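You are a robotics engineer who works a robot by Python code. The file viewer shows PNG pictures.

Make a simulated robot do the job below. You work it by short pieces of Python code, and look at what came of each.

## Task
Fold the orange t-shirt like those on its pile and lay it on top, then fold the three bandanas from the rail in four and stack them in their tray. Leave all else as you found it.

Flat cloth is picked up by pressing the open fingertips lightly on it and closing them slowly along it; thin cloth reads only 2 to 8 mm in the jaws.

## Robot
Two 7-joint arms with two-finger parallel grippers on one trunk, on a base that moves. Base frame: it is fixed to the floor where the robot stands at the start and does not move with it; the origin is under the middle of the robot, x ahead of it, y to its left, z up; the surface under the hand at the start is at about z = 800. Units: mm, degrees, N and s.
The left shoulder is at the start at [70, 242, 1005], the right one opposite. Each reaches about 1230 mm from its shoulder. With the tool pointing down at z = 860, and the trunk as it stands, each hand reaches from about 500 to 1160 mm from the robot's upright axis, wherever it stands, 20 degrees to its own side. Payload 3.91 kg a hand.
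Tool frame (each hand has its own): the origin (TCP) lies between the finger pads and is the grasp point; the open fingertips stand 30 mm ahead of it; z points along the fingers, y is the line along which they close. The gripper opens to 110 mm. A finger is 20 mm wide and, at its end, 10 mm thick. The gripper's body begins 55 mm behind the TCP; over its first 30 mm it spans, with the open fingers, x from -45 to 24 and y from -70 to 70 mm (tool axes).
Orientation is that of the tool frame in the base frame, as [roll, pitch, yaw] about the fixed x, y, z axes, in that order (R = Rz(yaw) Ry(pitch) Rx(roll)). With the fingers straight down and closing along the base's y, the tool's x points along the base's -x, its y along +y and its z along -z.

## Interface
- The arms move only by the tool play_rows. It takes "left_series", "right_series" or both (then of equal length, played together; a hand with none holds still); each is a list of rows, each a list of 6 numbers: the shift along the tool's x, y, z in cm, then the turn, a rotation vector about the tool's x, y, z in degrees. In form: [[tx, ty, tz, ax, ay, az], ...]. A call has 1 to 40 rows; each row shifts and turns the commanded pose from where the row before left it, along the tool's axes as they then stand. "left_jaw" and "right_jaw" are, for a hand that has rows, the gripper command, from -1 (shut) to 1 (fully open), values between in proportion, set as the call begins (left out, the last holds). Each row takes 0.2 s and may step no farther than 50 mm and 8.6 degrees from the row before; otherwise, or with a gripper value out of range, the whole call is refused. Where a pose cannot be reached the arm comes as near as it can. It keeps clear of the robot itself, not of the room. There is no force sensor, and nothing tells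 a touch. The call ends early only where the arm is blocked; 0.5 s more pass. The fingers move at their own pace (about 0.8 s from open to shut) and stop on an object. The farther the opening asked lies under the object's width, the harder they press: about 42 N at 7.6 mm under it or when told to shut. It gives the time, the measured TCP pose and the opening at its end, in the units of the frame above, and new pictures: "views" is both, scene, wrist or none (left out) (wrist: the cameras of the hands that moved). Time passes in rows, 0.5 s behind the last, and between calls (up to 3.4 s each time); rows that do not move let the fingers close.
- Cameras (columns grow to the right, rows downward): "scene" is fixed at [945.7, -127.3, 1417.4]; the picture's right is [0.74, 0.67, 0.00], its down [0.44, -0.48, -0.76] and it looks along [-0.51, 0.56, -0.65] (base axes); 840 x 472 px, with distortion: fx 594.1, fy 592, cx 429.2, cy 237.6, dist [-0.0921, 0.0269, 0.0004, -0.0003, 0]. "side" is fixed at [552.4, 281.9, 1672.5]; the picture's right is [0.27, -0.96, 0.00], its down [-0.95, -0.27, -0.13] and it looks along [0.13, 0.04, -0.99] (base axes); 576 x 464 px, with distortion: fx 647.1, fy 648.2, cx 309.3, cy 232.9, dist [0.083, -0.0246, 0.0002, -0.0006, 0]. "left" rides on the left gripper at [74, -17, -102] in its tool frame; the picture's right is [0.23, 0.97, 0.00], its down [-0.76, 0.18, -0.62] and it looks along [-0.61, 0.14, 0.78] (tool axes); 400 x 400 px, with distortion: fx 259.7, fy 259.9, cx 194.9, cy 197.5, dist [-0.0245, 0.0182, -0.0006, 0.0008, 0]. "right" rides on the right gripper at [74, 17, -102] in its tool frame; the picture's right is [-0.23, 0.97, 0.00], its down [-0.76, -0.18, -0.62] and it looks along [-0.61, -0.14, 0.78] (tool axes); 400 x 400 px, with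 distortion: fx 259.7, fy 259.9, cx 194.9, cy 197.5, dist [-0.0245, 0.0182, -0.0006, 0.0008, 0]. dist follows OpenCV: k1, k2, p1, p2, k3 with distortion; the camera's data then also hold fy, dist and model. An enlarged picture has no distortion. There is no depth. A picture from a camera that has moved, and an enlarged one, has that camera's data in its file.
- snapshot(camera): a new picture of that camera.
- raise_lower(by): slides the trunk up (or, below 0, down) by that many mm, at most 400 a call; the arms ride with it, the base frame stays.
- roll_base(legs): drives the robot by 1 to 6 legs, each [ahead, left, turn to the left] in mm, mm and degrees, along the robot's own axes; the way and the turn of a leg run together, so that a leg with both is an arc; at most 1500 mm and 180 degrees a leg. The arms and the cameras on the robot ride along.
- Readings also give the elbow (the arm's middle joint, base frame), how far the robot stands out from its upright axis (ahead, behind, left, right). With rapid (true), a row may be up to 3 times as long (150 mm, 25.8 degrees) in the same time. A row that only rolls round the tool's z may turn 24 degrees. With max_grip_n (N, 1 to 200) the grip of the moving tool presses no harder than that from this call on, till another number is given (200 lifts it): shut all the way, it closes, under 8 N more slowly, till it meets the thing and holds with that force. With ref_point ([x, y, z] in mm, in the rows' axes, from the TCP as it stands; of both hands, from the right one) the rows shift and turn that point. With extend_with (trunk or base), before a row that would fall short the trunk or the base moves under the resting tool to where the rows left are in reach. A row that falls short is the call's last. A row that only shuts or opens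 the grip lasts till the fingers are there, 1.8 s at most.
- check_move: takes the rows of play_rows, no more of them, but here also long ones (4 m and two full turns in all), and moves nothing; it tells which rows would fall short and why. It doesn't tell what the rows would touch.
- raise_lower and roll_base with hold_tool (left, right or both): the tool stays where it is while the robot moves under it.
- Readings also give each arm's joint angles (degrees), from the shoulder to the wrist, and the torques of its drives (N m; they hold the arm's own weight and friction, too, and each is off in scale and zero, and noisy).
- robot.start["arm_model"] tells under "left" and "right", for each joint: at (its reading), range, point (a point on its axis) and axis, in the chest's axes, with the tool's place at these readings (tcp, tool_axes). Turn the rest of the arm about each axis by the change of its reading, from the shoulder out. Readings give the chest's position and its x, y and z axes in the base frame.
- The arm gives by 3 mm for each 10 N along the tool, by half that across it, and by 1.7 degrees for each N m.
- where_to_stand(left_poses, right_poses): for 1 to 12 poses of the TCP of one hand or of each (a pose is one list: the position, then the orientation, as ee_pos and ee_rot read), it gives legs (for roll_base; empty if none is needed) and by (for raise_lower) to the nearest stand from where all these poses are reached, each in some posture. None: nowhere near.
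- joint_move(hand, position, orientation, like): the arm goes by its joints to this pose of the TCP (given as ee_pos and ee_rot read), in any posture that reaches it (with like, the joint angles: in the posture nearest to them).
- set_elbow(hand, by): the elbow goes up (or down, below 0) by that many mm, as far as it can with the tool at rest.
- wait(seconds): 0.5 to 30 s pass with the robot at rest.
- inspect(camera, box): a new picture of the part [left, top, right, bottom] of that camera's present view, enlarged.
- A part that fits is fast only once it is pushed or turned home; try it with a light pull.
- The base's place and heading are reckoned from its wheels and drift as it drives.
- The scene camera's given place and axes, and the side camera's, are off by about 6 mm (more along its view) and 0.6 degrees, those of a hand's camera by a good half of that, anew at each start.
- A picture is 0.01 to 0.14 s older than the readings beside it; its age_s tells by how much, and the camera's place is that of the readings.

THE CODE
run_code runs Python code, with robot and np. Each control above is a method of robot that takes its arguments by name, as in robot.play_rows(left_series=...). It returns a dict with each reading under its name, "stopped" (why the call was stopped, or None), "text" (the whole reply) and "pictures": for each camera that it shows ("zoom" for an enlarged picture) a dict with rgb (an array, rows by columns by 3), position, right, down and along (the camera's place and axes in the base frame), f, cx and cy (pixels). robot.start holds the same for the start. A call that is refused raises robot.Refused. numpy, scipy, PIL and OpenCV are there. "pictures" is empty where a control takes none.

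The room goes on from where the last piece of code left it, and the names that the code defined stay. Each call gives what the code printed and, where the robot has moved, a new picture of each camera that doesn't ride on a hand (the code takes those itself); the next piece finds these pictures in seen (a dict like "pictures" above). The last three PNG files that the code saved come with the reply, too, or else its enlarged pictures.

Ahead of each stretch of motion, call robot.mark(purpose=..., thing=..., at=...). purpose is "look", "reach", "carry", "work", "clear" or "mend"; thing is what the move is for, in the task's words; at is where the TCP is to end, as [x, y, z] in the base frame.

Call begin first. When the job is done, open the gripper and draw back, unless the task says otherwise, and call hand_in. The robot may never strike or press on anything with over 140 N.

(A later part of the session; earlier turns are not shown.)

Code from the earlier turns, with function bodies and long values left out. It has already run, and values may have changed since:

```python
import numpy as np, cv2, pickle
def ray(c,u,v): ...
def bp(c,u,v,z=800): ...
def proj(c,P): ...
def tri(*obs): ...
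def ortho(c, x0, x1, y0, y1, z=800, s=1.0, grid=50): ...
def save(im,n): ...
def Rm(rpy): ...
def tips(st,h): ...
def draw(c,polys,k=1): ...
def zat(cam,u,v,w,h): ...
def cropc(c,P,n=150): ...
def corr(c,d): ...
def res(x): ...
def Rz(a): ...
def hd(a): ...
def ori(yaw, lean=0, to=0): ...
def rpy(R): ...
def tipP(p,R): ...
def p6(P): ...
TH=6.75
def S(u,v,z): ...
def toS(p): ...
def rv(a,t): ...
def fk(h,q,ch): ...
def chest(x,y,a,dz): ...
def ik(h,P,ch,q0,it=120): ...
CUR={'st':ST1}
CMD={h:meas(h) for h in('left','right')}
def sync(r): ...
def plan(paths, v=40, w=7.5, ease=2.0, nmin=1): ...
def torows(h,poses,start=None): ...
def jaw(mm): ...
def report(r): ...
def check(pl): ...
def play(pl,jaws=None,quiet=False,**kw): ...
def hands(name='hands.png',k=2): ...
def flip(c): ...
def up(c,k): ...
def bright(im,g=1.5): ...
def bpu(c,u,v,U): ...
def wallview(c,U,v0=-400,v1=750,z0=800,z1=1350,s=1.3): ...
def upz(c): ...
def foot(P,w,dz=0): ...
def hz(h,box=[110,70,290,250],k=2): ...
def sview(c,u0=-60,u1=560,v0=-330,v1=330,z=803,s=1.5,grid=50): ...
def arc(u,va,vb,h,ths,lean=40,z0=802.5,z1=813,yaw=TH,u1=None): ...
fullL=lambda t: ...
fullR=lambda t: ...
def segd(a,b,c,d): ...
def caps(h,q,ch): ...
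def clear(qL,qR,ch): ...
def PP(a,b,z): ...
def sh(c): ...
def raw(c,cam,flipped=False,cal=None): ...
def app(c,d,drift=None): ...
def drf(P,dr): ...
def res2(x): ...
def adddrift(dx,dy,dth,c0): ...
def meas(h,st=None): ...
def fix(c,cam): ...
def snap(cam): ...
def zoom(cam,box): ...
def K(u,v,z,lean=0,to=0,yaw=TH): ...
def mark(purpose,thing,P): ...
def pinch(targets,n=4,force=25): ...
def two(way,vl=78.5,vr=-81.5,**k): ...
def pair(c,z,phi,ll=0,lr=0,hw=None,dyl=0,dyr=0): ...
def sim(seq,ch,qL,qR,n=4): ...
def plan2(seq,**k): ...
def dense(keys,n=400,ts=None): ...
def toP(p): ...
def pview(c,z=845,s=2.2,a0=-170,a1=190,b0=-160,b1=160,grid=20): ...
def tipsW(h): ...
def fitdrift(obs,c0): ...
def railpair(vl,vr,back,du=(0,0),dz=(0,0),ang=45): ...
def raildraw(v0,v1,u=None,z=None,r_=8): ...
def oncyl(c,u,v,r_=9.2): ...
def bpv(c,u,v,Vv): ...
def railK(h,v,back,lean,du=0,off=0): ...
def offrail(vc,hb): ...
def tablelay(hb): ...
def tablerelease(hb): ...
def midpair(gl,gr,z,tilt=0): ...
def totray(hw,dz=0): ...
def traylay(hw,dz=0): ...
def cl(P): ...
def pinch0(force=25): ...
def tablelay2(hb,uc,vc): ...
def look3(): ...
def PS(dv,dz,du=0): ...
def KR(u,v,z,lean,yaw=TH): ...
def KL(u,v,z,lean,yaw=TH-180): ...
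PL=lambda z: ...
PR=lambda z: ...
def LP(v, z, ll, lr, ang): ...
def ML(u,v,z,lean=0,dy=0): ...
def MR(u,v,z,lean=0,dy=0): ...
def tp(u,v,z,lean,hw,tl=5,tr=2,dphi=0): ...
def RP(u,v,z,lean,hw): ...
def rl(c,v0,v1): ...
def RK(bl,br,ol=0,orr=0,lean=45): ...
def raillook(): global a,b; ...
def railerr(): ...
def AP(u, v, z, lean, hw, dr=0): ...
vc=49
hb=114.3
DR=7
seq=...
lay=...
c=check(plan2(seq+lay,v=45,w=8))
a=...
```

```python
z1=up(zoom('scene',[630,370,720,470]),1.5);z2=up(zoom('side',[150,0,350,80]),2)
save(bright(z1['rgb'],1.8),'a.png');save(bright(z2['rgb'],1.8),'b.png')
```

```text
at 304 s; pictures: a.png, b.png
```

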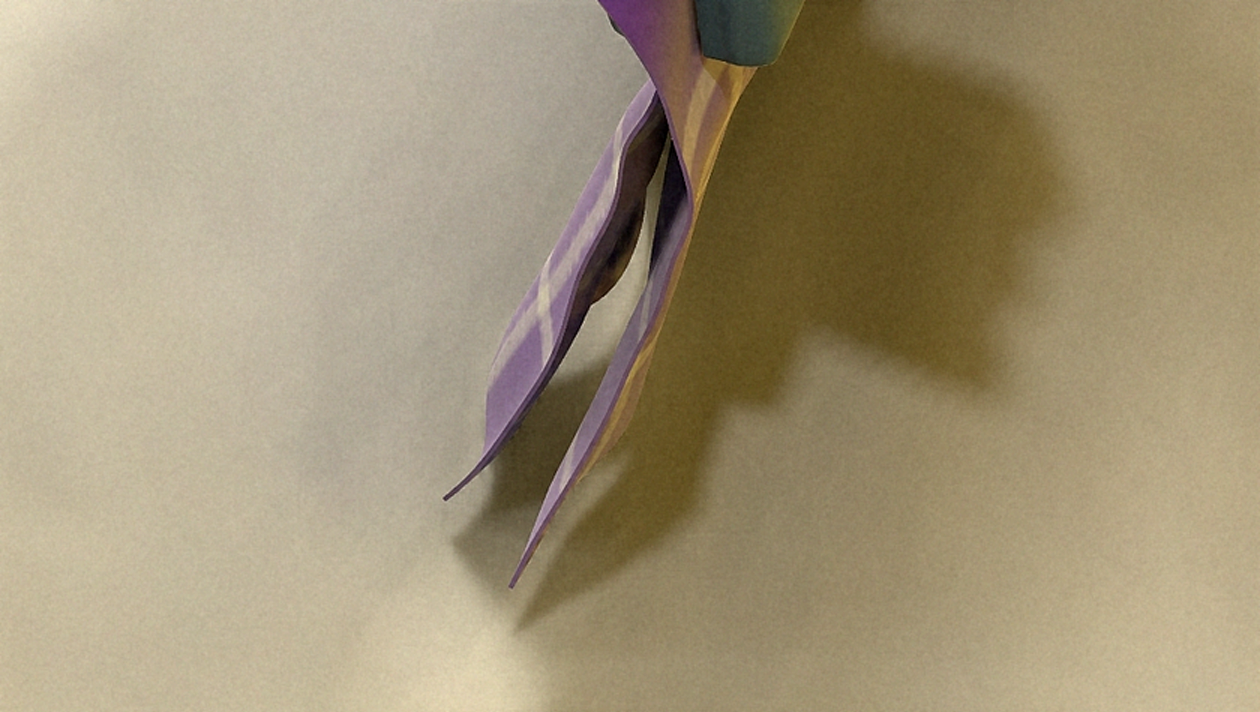

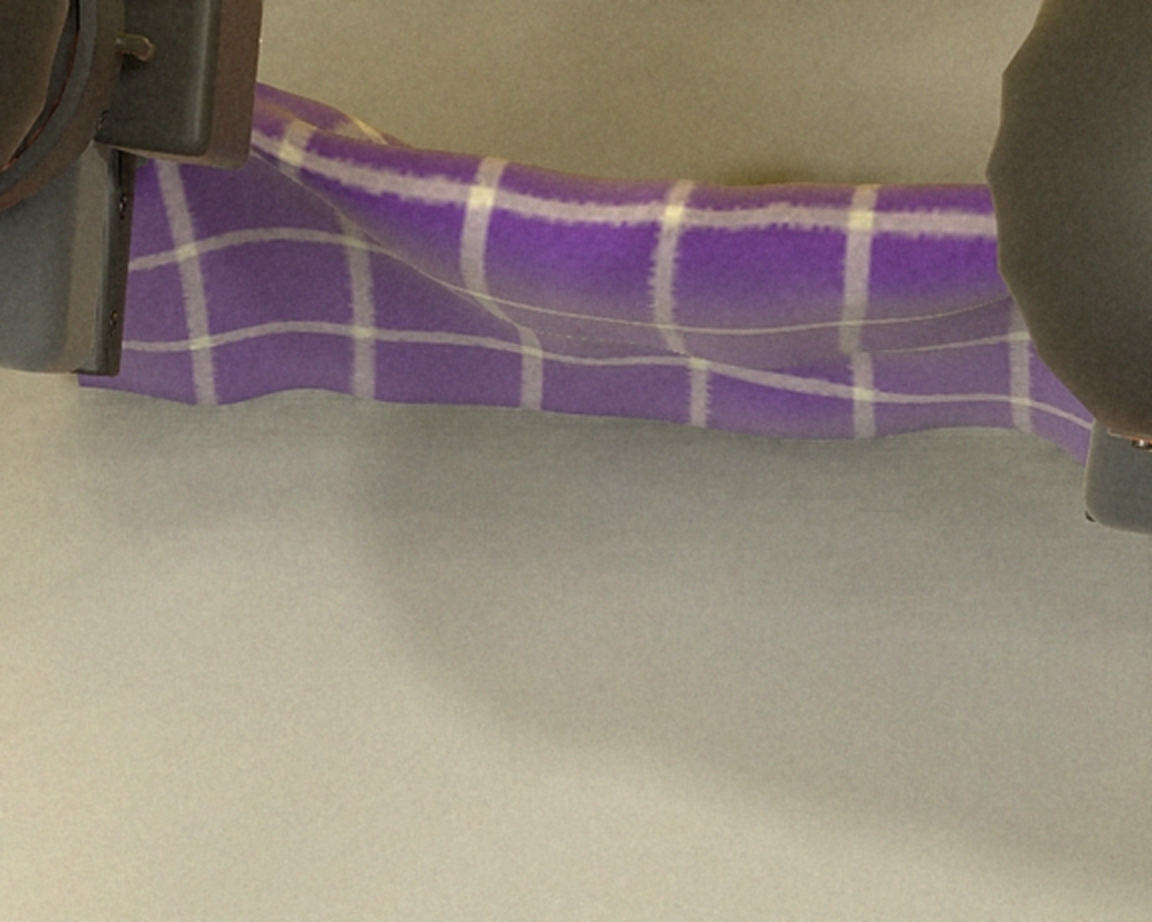

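```python
for k,(p1,p2) in {'front':((445,498),(323,670)),'back':((512,587),(400,722))}.items():
    p,e=tri((z1,*p1),(a,*p2));print(k,toS(p).round(1),e)
hb=116.5
lay=[AP(380,vc,922,25,hb,DR),AP(345,vc,908,30,hb,DR),AP(300,vc,873,35,hb,DR),AP(258,vc,833,40,hb,DR),AP(236,vc,818,40,hb,DR)]
play(plan2(lay,v=28,w=8))
a=hz('right',[30,20,310,300],2);b=hz('left',[90,20,370,300],2)
save(bright(np.hstack([b['rgb'],a['rgb']]),1.8),'a.png')
sd=zoom('side',[130,40,400,200]);save(bright(sview(sd,180,400,-120,220,802,3,20),1.6),'b.png')
```

```text
front [385.1 -78.7 805.5] [0.2, 0.2]
back [399.6 -97.4 819.8] [0.5, 0.5]
t 306.8 stopped None
  left tip [716.  521.6 816.6] err [ 0.6 -0.4 -1.4] 0.3 w 2.0 q [  64.   28. -106.  111.   15.  -64.   -6.] elb [305.0, 907.0, 1146.9]
  right tip [749.5 290.5 811.9] err [ 2.1 -0.7 -0.7] 0.0 w 2.0 q [  56.   57. -103.  126.    8.  -82.   22.] elb [734.0, -163.0, 1180.0]
at 307 s; pictures: scene, side, a.png, b.png
```

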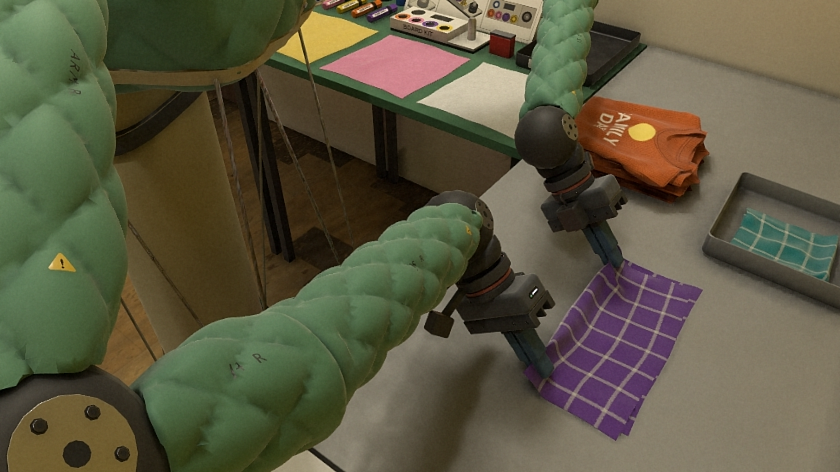

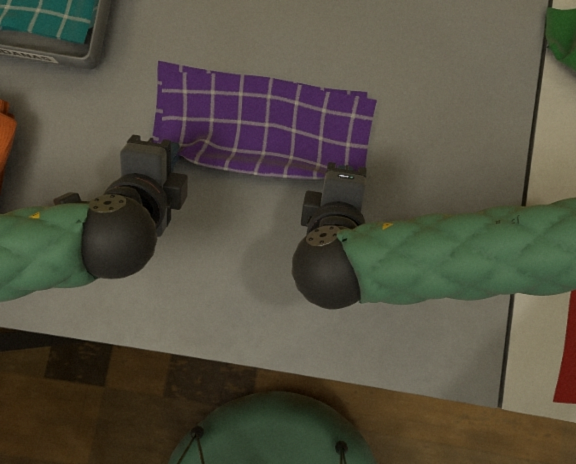

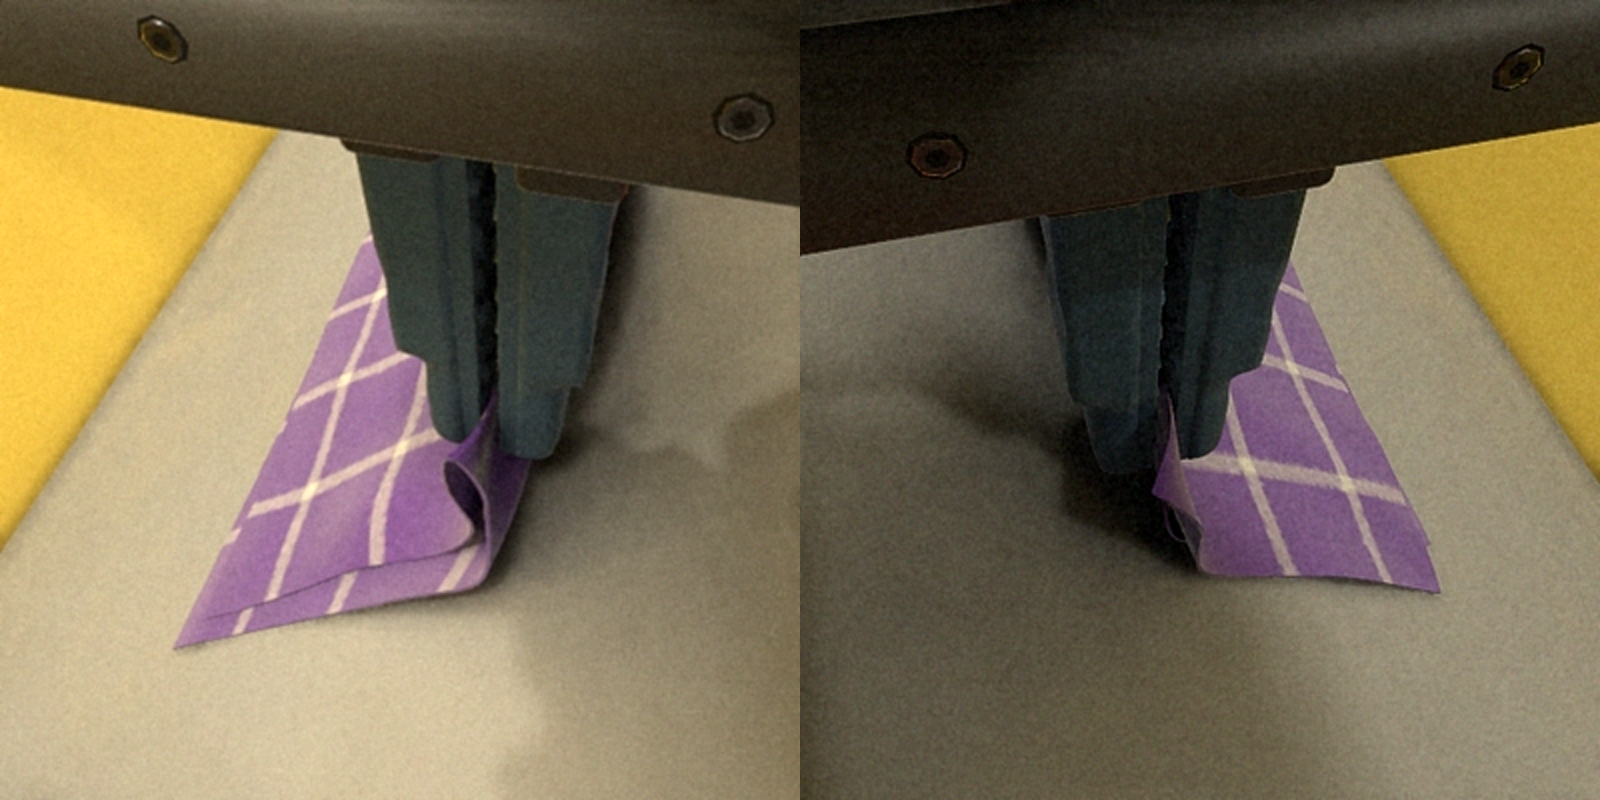

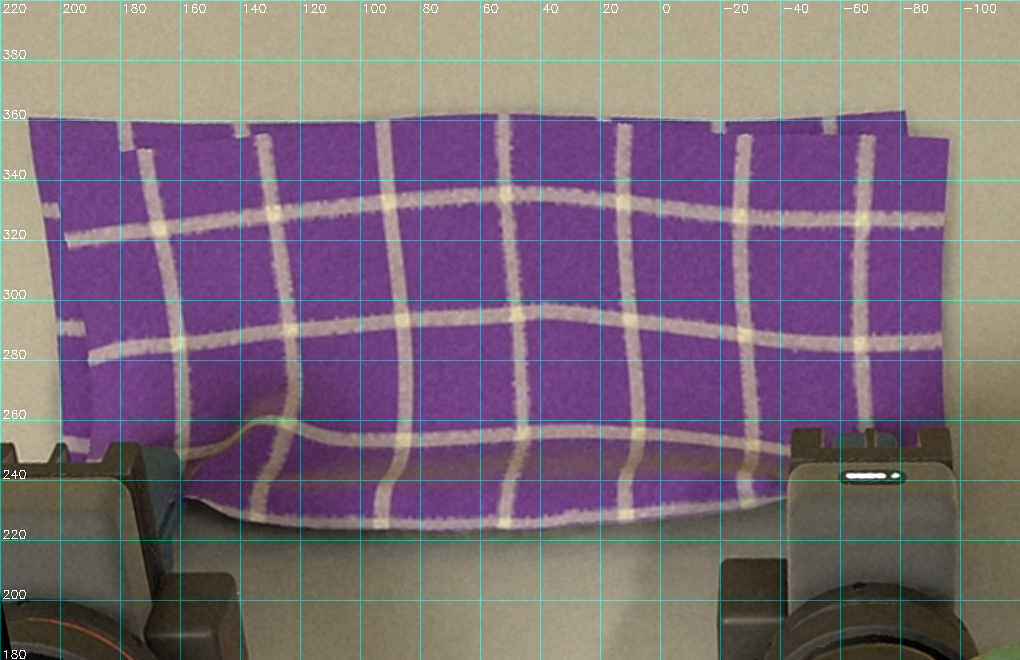

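```python
hb=125
play(plan2([AP(228,vc,817,40,122,DR),AP(218,vc,817,40,hb,DR)],v=7,w=8,ease=1))
sd=zoom('side',[130,40,400,210]);save(bright(sview(sd,170,400,-120,220,802,3,20),1.6),'b.png')
z1=up(zoom('scene',[490,240,730,460]),1.6);save(bright(z1['rgb'],1.8),'a.png')
```

```text
t 308.1 stopped None
  left tip [697.4 526.5 816.5] err [ 0.8 -1.7 -0.5] 0.4 w 2.0 q [  64.   30. -107.  113.   14.  -64.   -5.] elb [293.0, 916.0, 1149.0]
  right tip [732.  280.7 810.7] err [ 1.5  0.  -0.9] 0.2 w 2.0 q [  55.   57. -104.  128.    6.  -83.   24.] elb [730.0, -169.0, 1179.0]
at 308 s; pictures: scene, side, b.png, a.png
```

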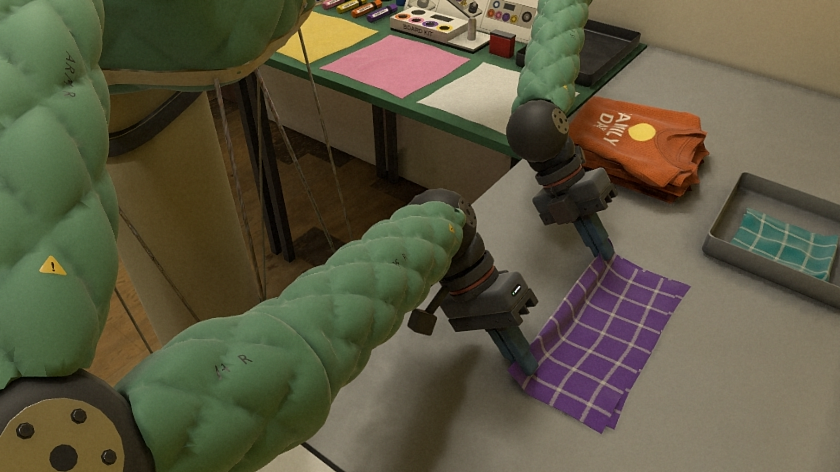

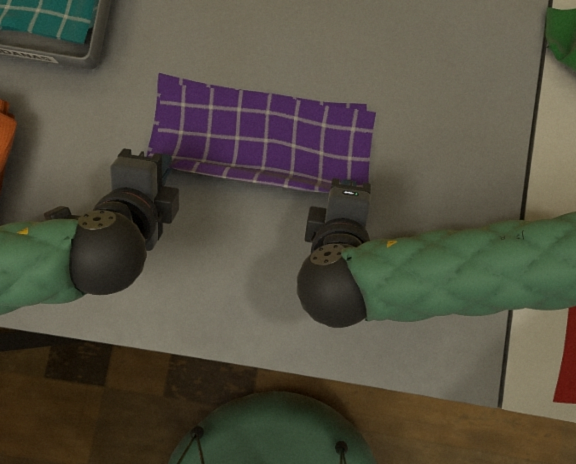

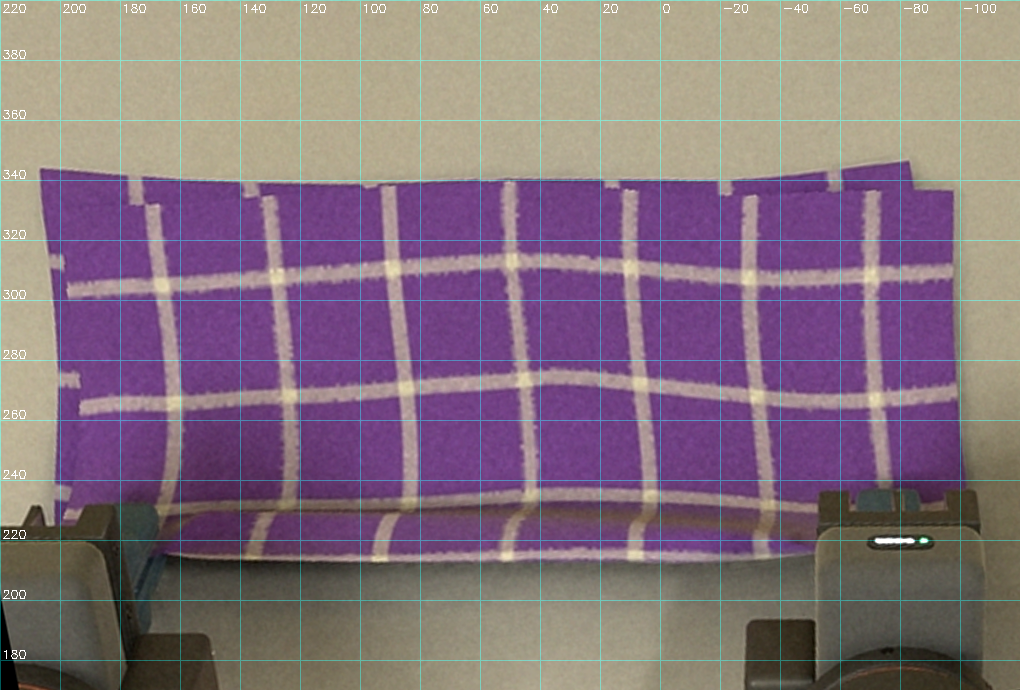

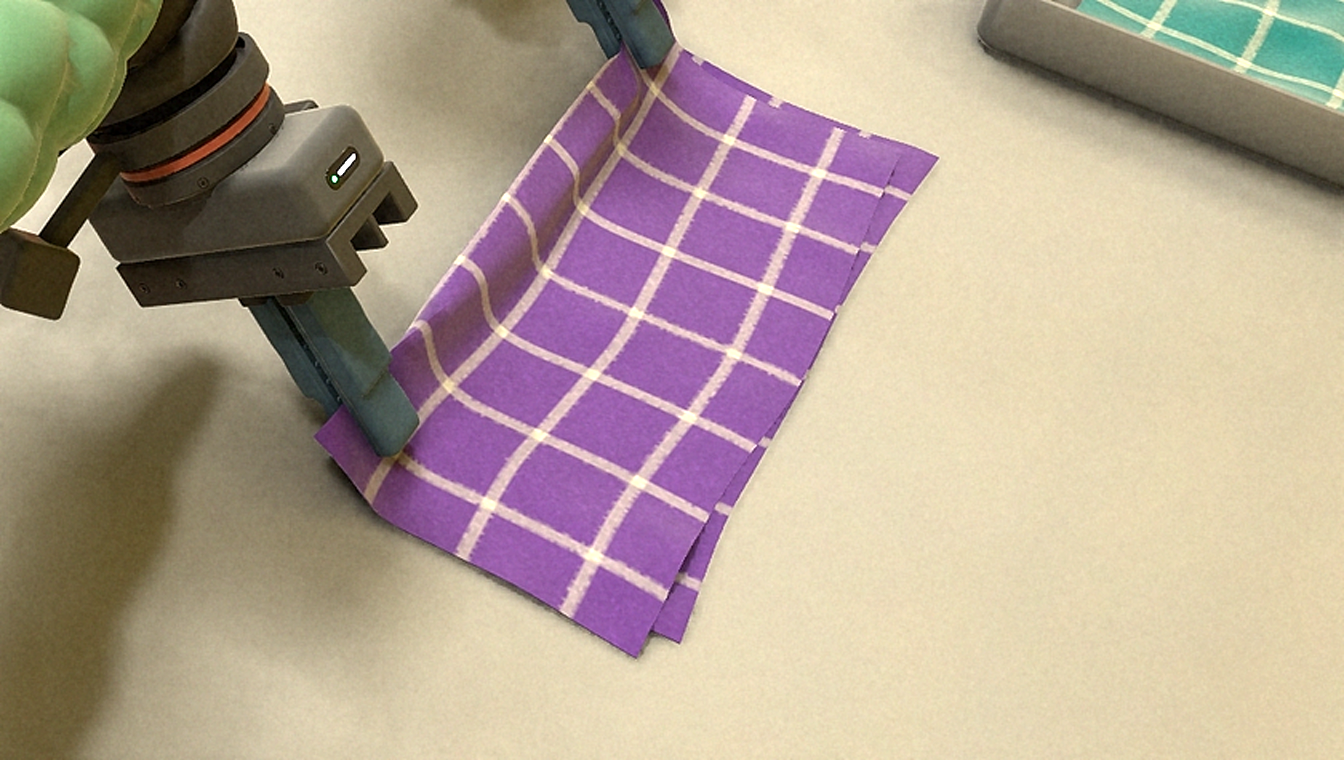

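```python
def QL(u,v,z,tilt=0,dy=0): return K(u,v,z,tilt,TH,TH-180+dy)
def QR(u,v,z,tilt=0,dy=0): return K(u,v,z,tilt,TH+180,TH+dy)
def release_table(u,vc,hb,ul,ur,vm):
    play(plan2([AP(u-1,vc,820,40,hb,3)],v=5,ease=.5),quiet=True)
    seq=[AP(u-2,vc,822,40,hb,0),AP(u-28,vc,823,38,hb,0),tp(u-28,vc,860,24,hb,0,0,-6),tp(u+10,vc,880,8,hb-22,0,0,-40),tp((ul+ur)/2-5,vm,872,0,75,3,1,-78),(QL(ul,vm,848,6),QR(ur,vm,848,2))]
    pl=plan2(seq,v=32,w=8.3)
    c=check(pl)
    if 'every row' in c['text']:
        mark('clear','bandana',seq[-1][0])
        return play(pl,{'left':22,'right':22},max_grip_n=40)
release_table(218,vc,hb,338,218,48)
def midlook(u0=170,u1=400,v0=-120,v1=220):
    global a,b
    a=hz('right',[20,0,380,300],2);b=hz('left',[20,0,380,300],2)
    save(bright(np.hstack([b['rgb'],a['rgb']]),1.8),'a.png')
    save(bright(np.hstack([sview(b,u0,u1,v0+80,v1-80,802,4,20),sview(a,u0,u1,v0+80,v1-80,802,4,20)]),1.6),'b.png')
    sd=zoom('side',[130,40,400,230]);save(bright(sview(sd,u0,u1,v0,v1,802,3,20),1.6),'c.png')
midlook()
```

```text
16 rows: every row is in reach
t 312.4 stopped None
  left tip [831.  416.9 846.6] err [ 0.3 -0.5 -1.4] 0.4 w 21.8 q [  80.    2. -110.   77.   89.  -71. -126.] elb [506.0, 746.0, 1266.0]
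  right tip [713.5 401.8 847.7] err [ 2.  -1.3 -0.3] 0.3 w 22.2 q [ 51.  47. -78. 117.  56. -86.  92.] elb [742.0, -87.0, 1127.0]
at 312 s; pictures: scene, side, a.png, b.png, c.png
```

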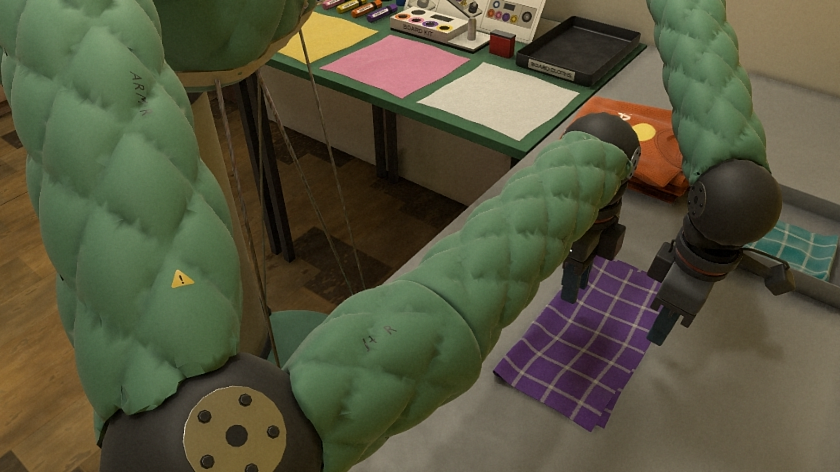

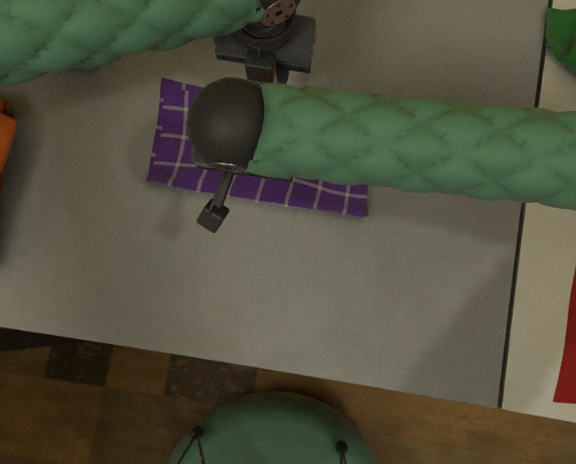

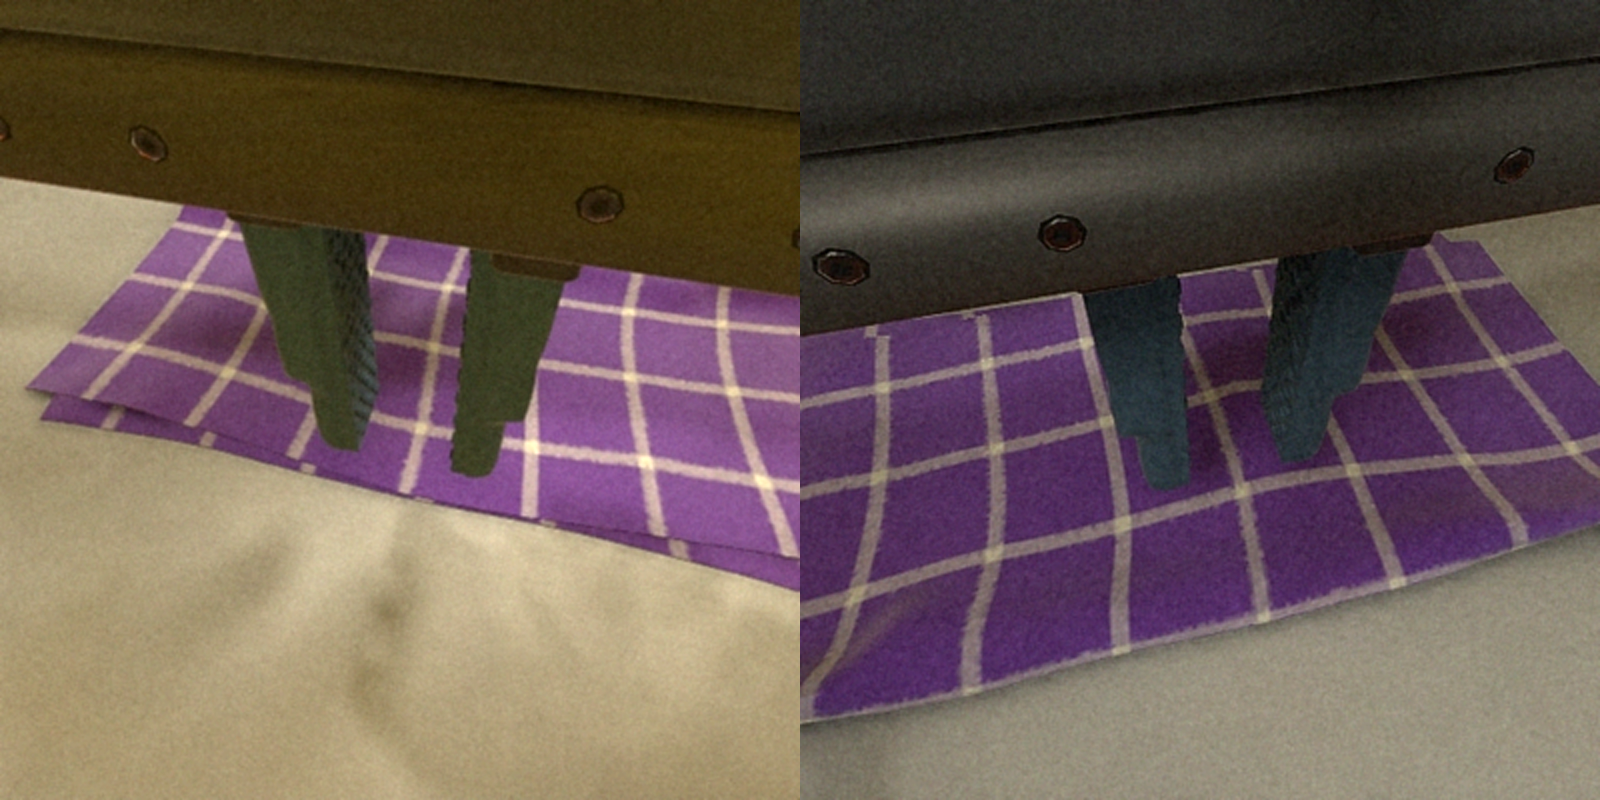

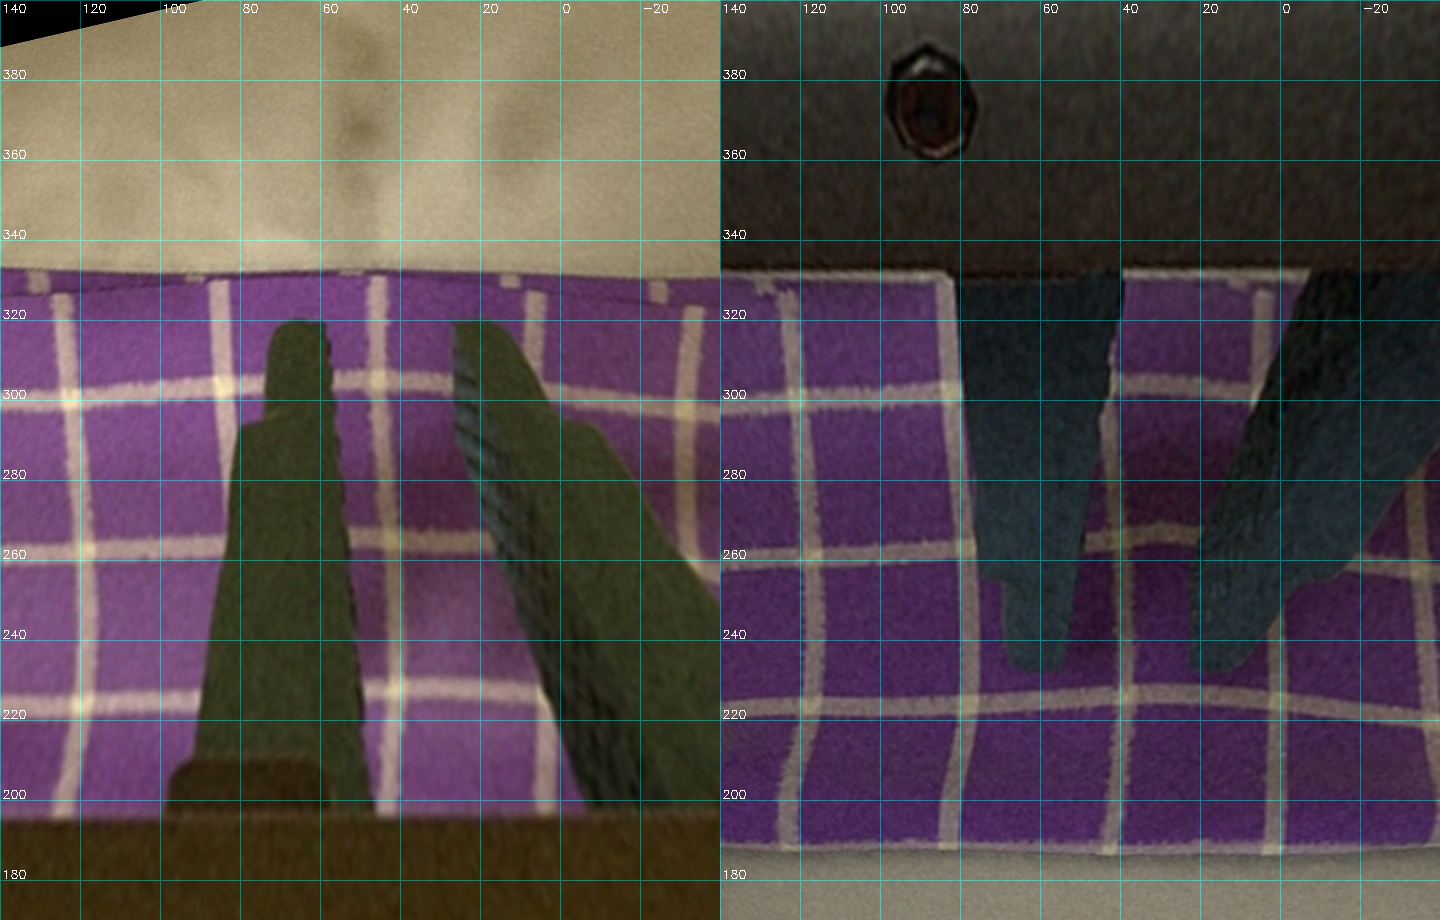

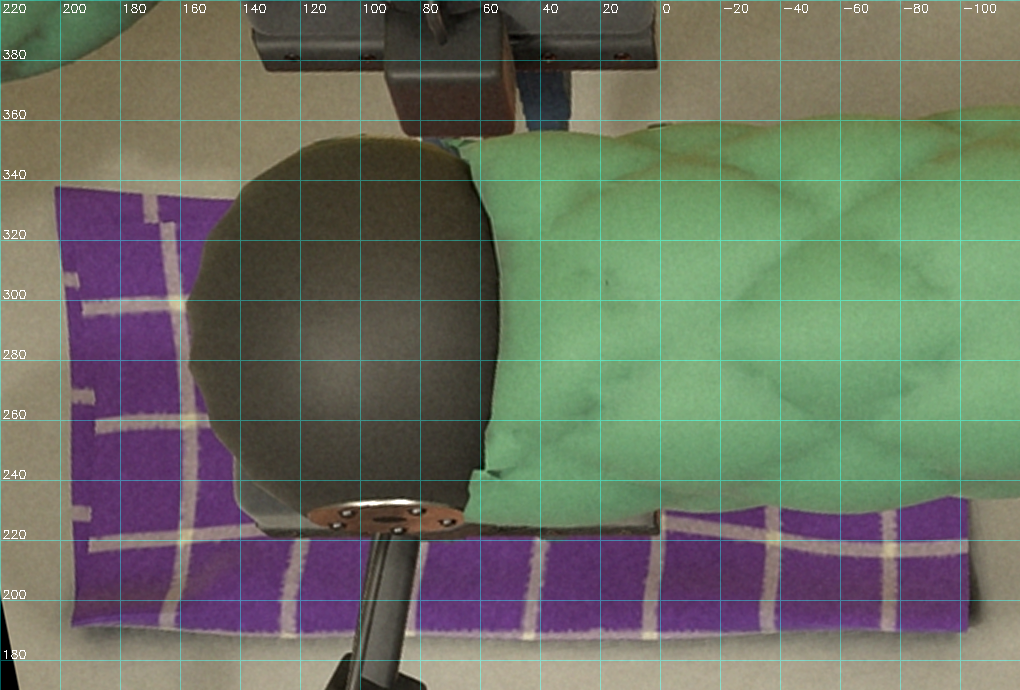

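```python
import inspect as _I
midlook()
for h in CMD:
    p,R=meas(h);print(h,toS(p+30*R[:,2]).round(1),CUR['st'][h+'_gripper_width'])
```

```text
left [338.3  47.6 846.6] 21.8
right [219.9  46.4 847.7] 22.2
at 312 s; pictures: a.png, b.png, c.png
```

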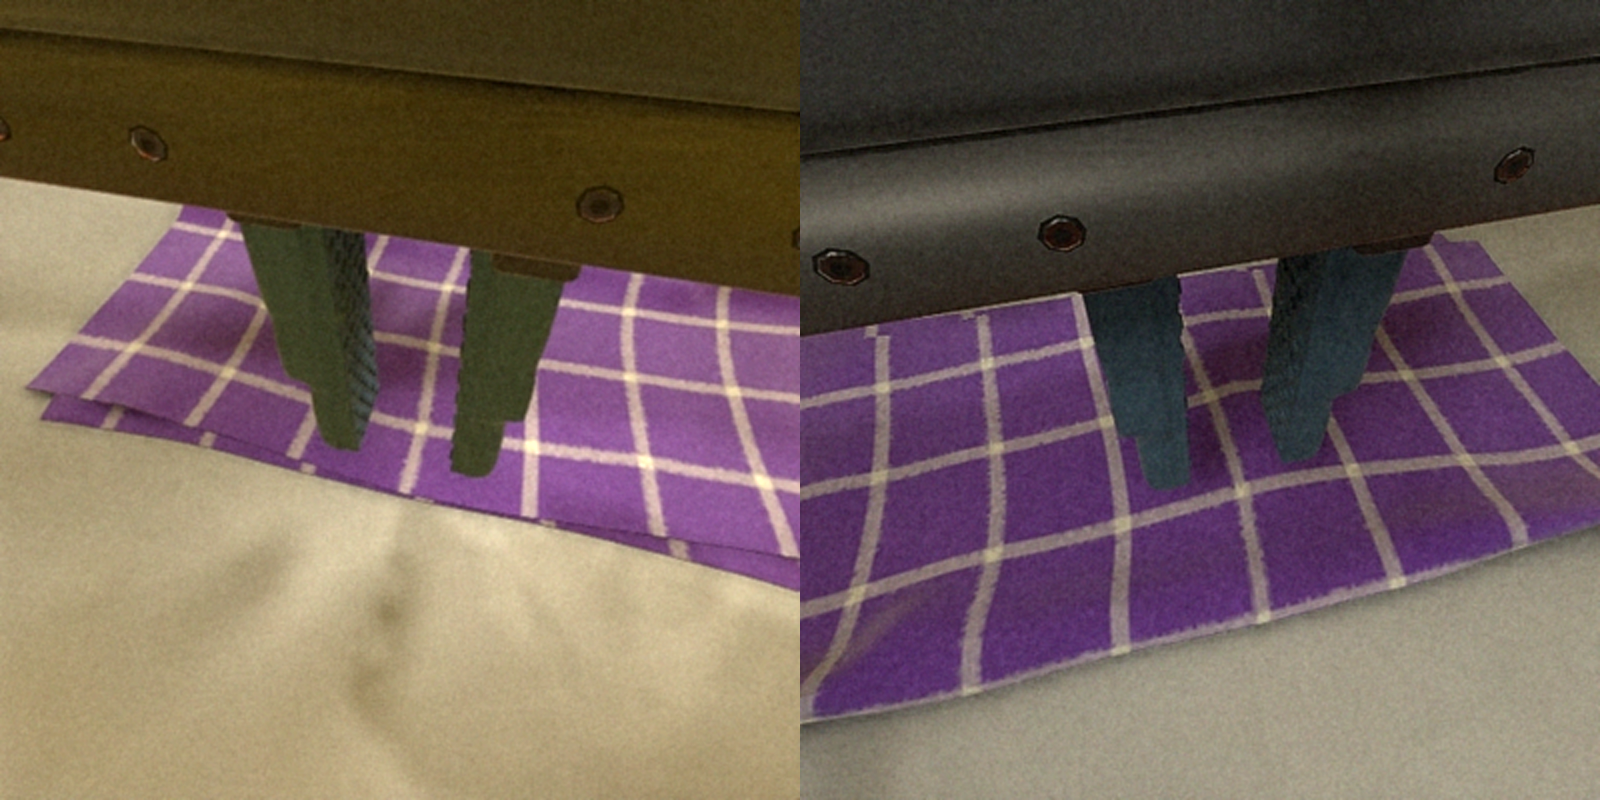

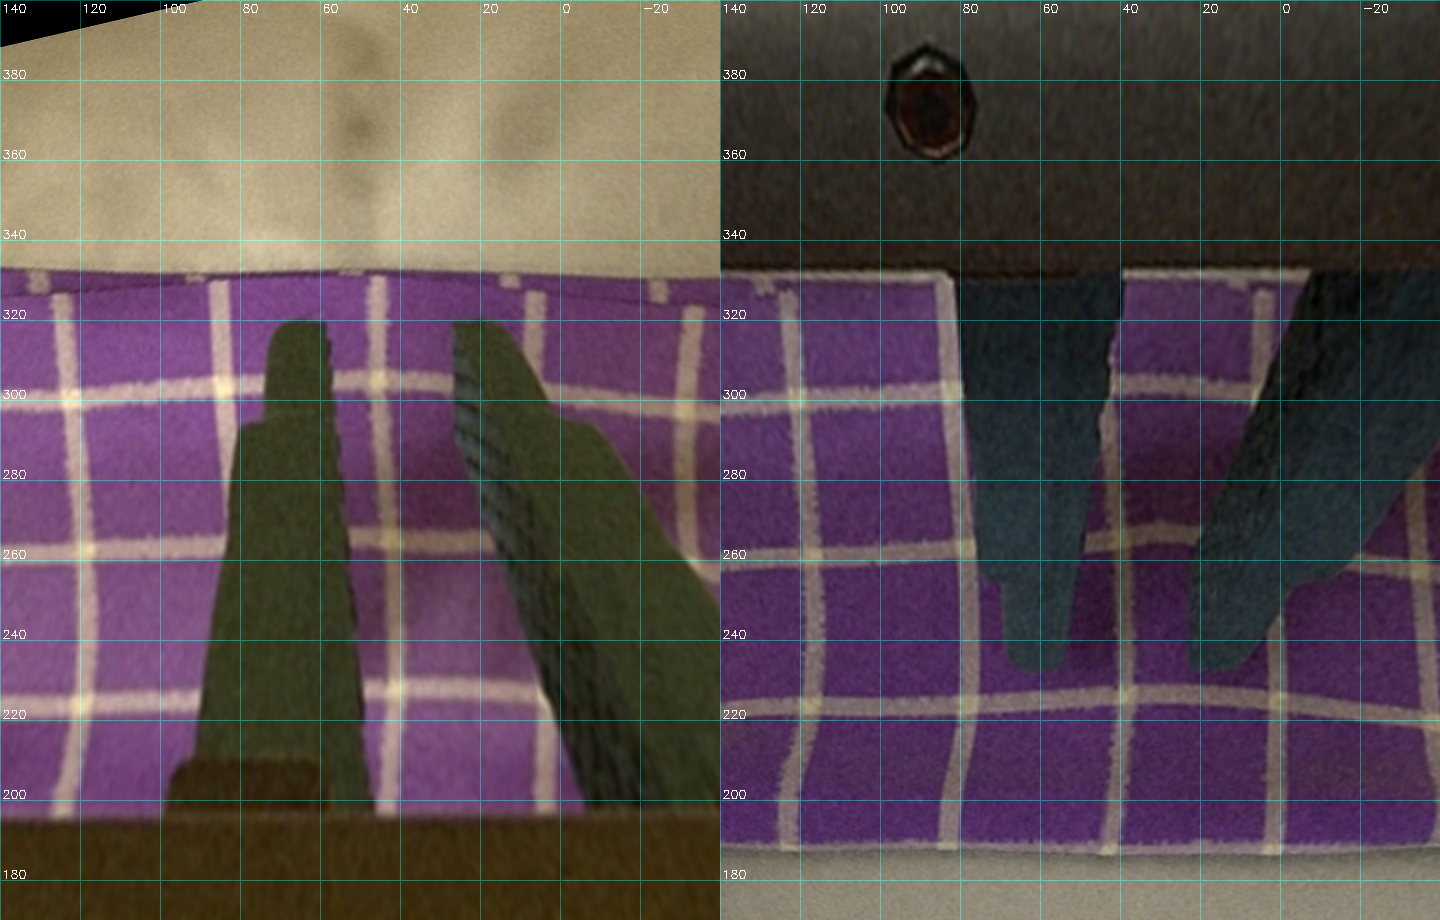

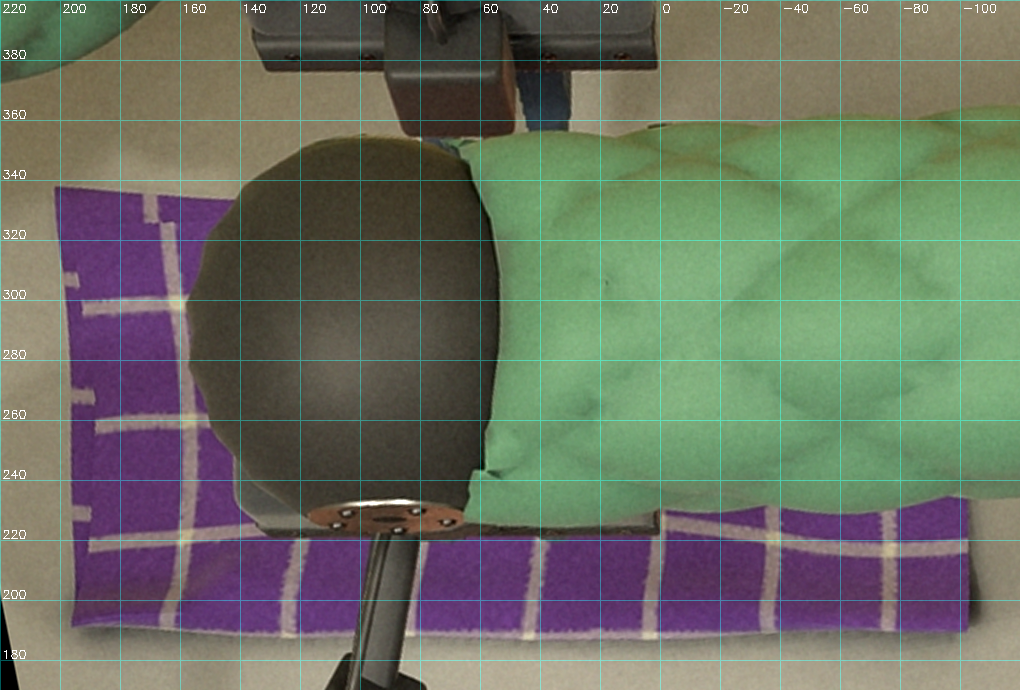

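```python
seq=[(QL(332,48,832,7),QR(211,42,818,2)),(QL(330,48,826,7),QR(210,42,806,2))]
pl=plan2(seq,v=16,w=8)
pl2=plan2([(QL(330,48,826,7),QR(210,42,801,2))],v=4)
for h in pl: pl[h]=pl[h]+[(pl[h][-1][0]+( (QL(330,48,826,7) if h=='left' else QR(210,42,801,2))[0]-pl[h][-1][0])*f,pl[h][-1][1]) for f in (.6,1)]
c=check(pl)
if 'every row' in c['text']:
    mark('reach','purple bandana',QR(210,42,801,2))
    play(pl,{'left':40,'right':34},max_grip_n=40)
midlook()
for h in CMD:
    p,R=meas(h);print(h,toS(p+30*R[:,2]).round(1),CUR['st'][h+'_gripper_width'])
```

```text
7 rows: every row is in reach
t 313.9 stopped None
  left tip [823.9 416.5 824.6] err [ 1.3  0.  -1.4] 0.3 w 40.2 q [  78.    2. -111.   76.   88.  -71. -127.] elb [504.0, 742.0, 1249.0]
  right tip [705.8 395.1 802. ] err [ 1.5 -1.1  1. ] 0.2 w 33.9 q [ 48.  46. -80. 115.  52. -83.  91.] elb [730.0, -91.0, 1108.0]
left [331.3  48.  824.6] 40.2
right [211.5  40.7 802. ] 33.9
at 314 s; pictures: scene, side, a.png, b.png, c.png
```

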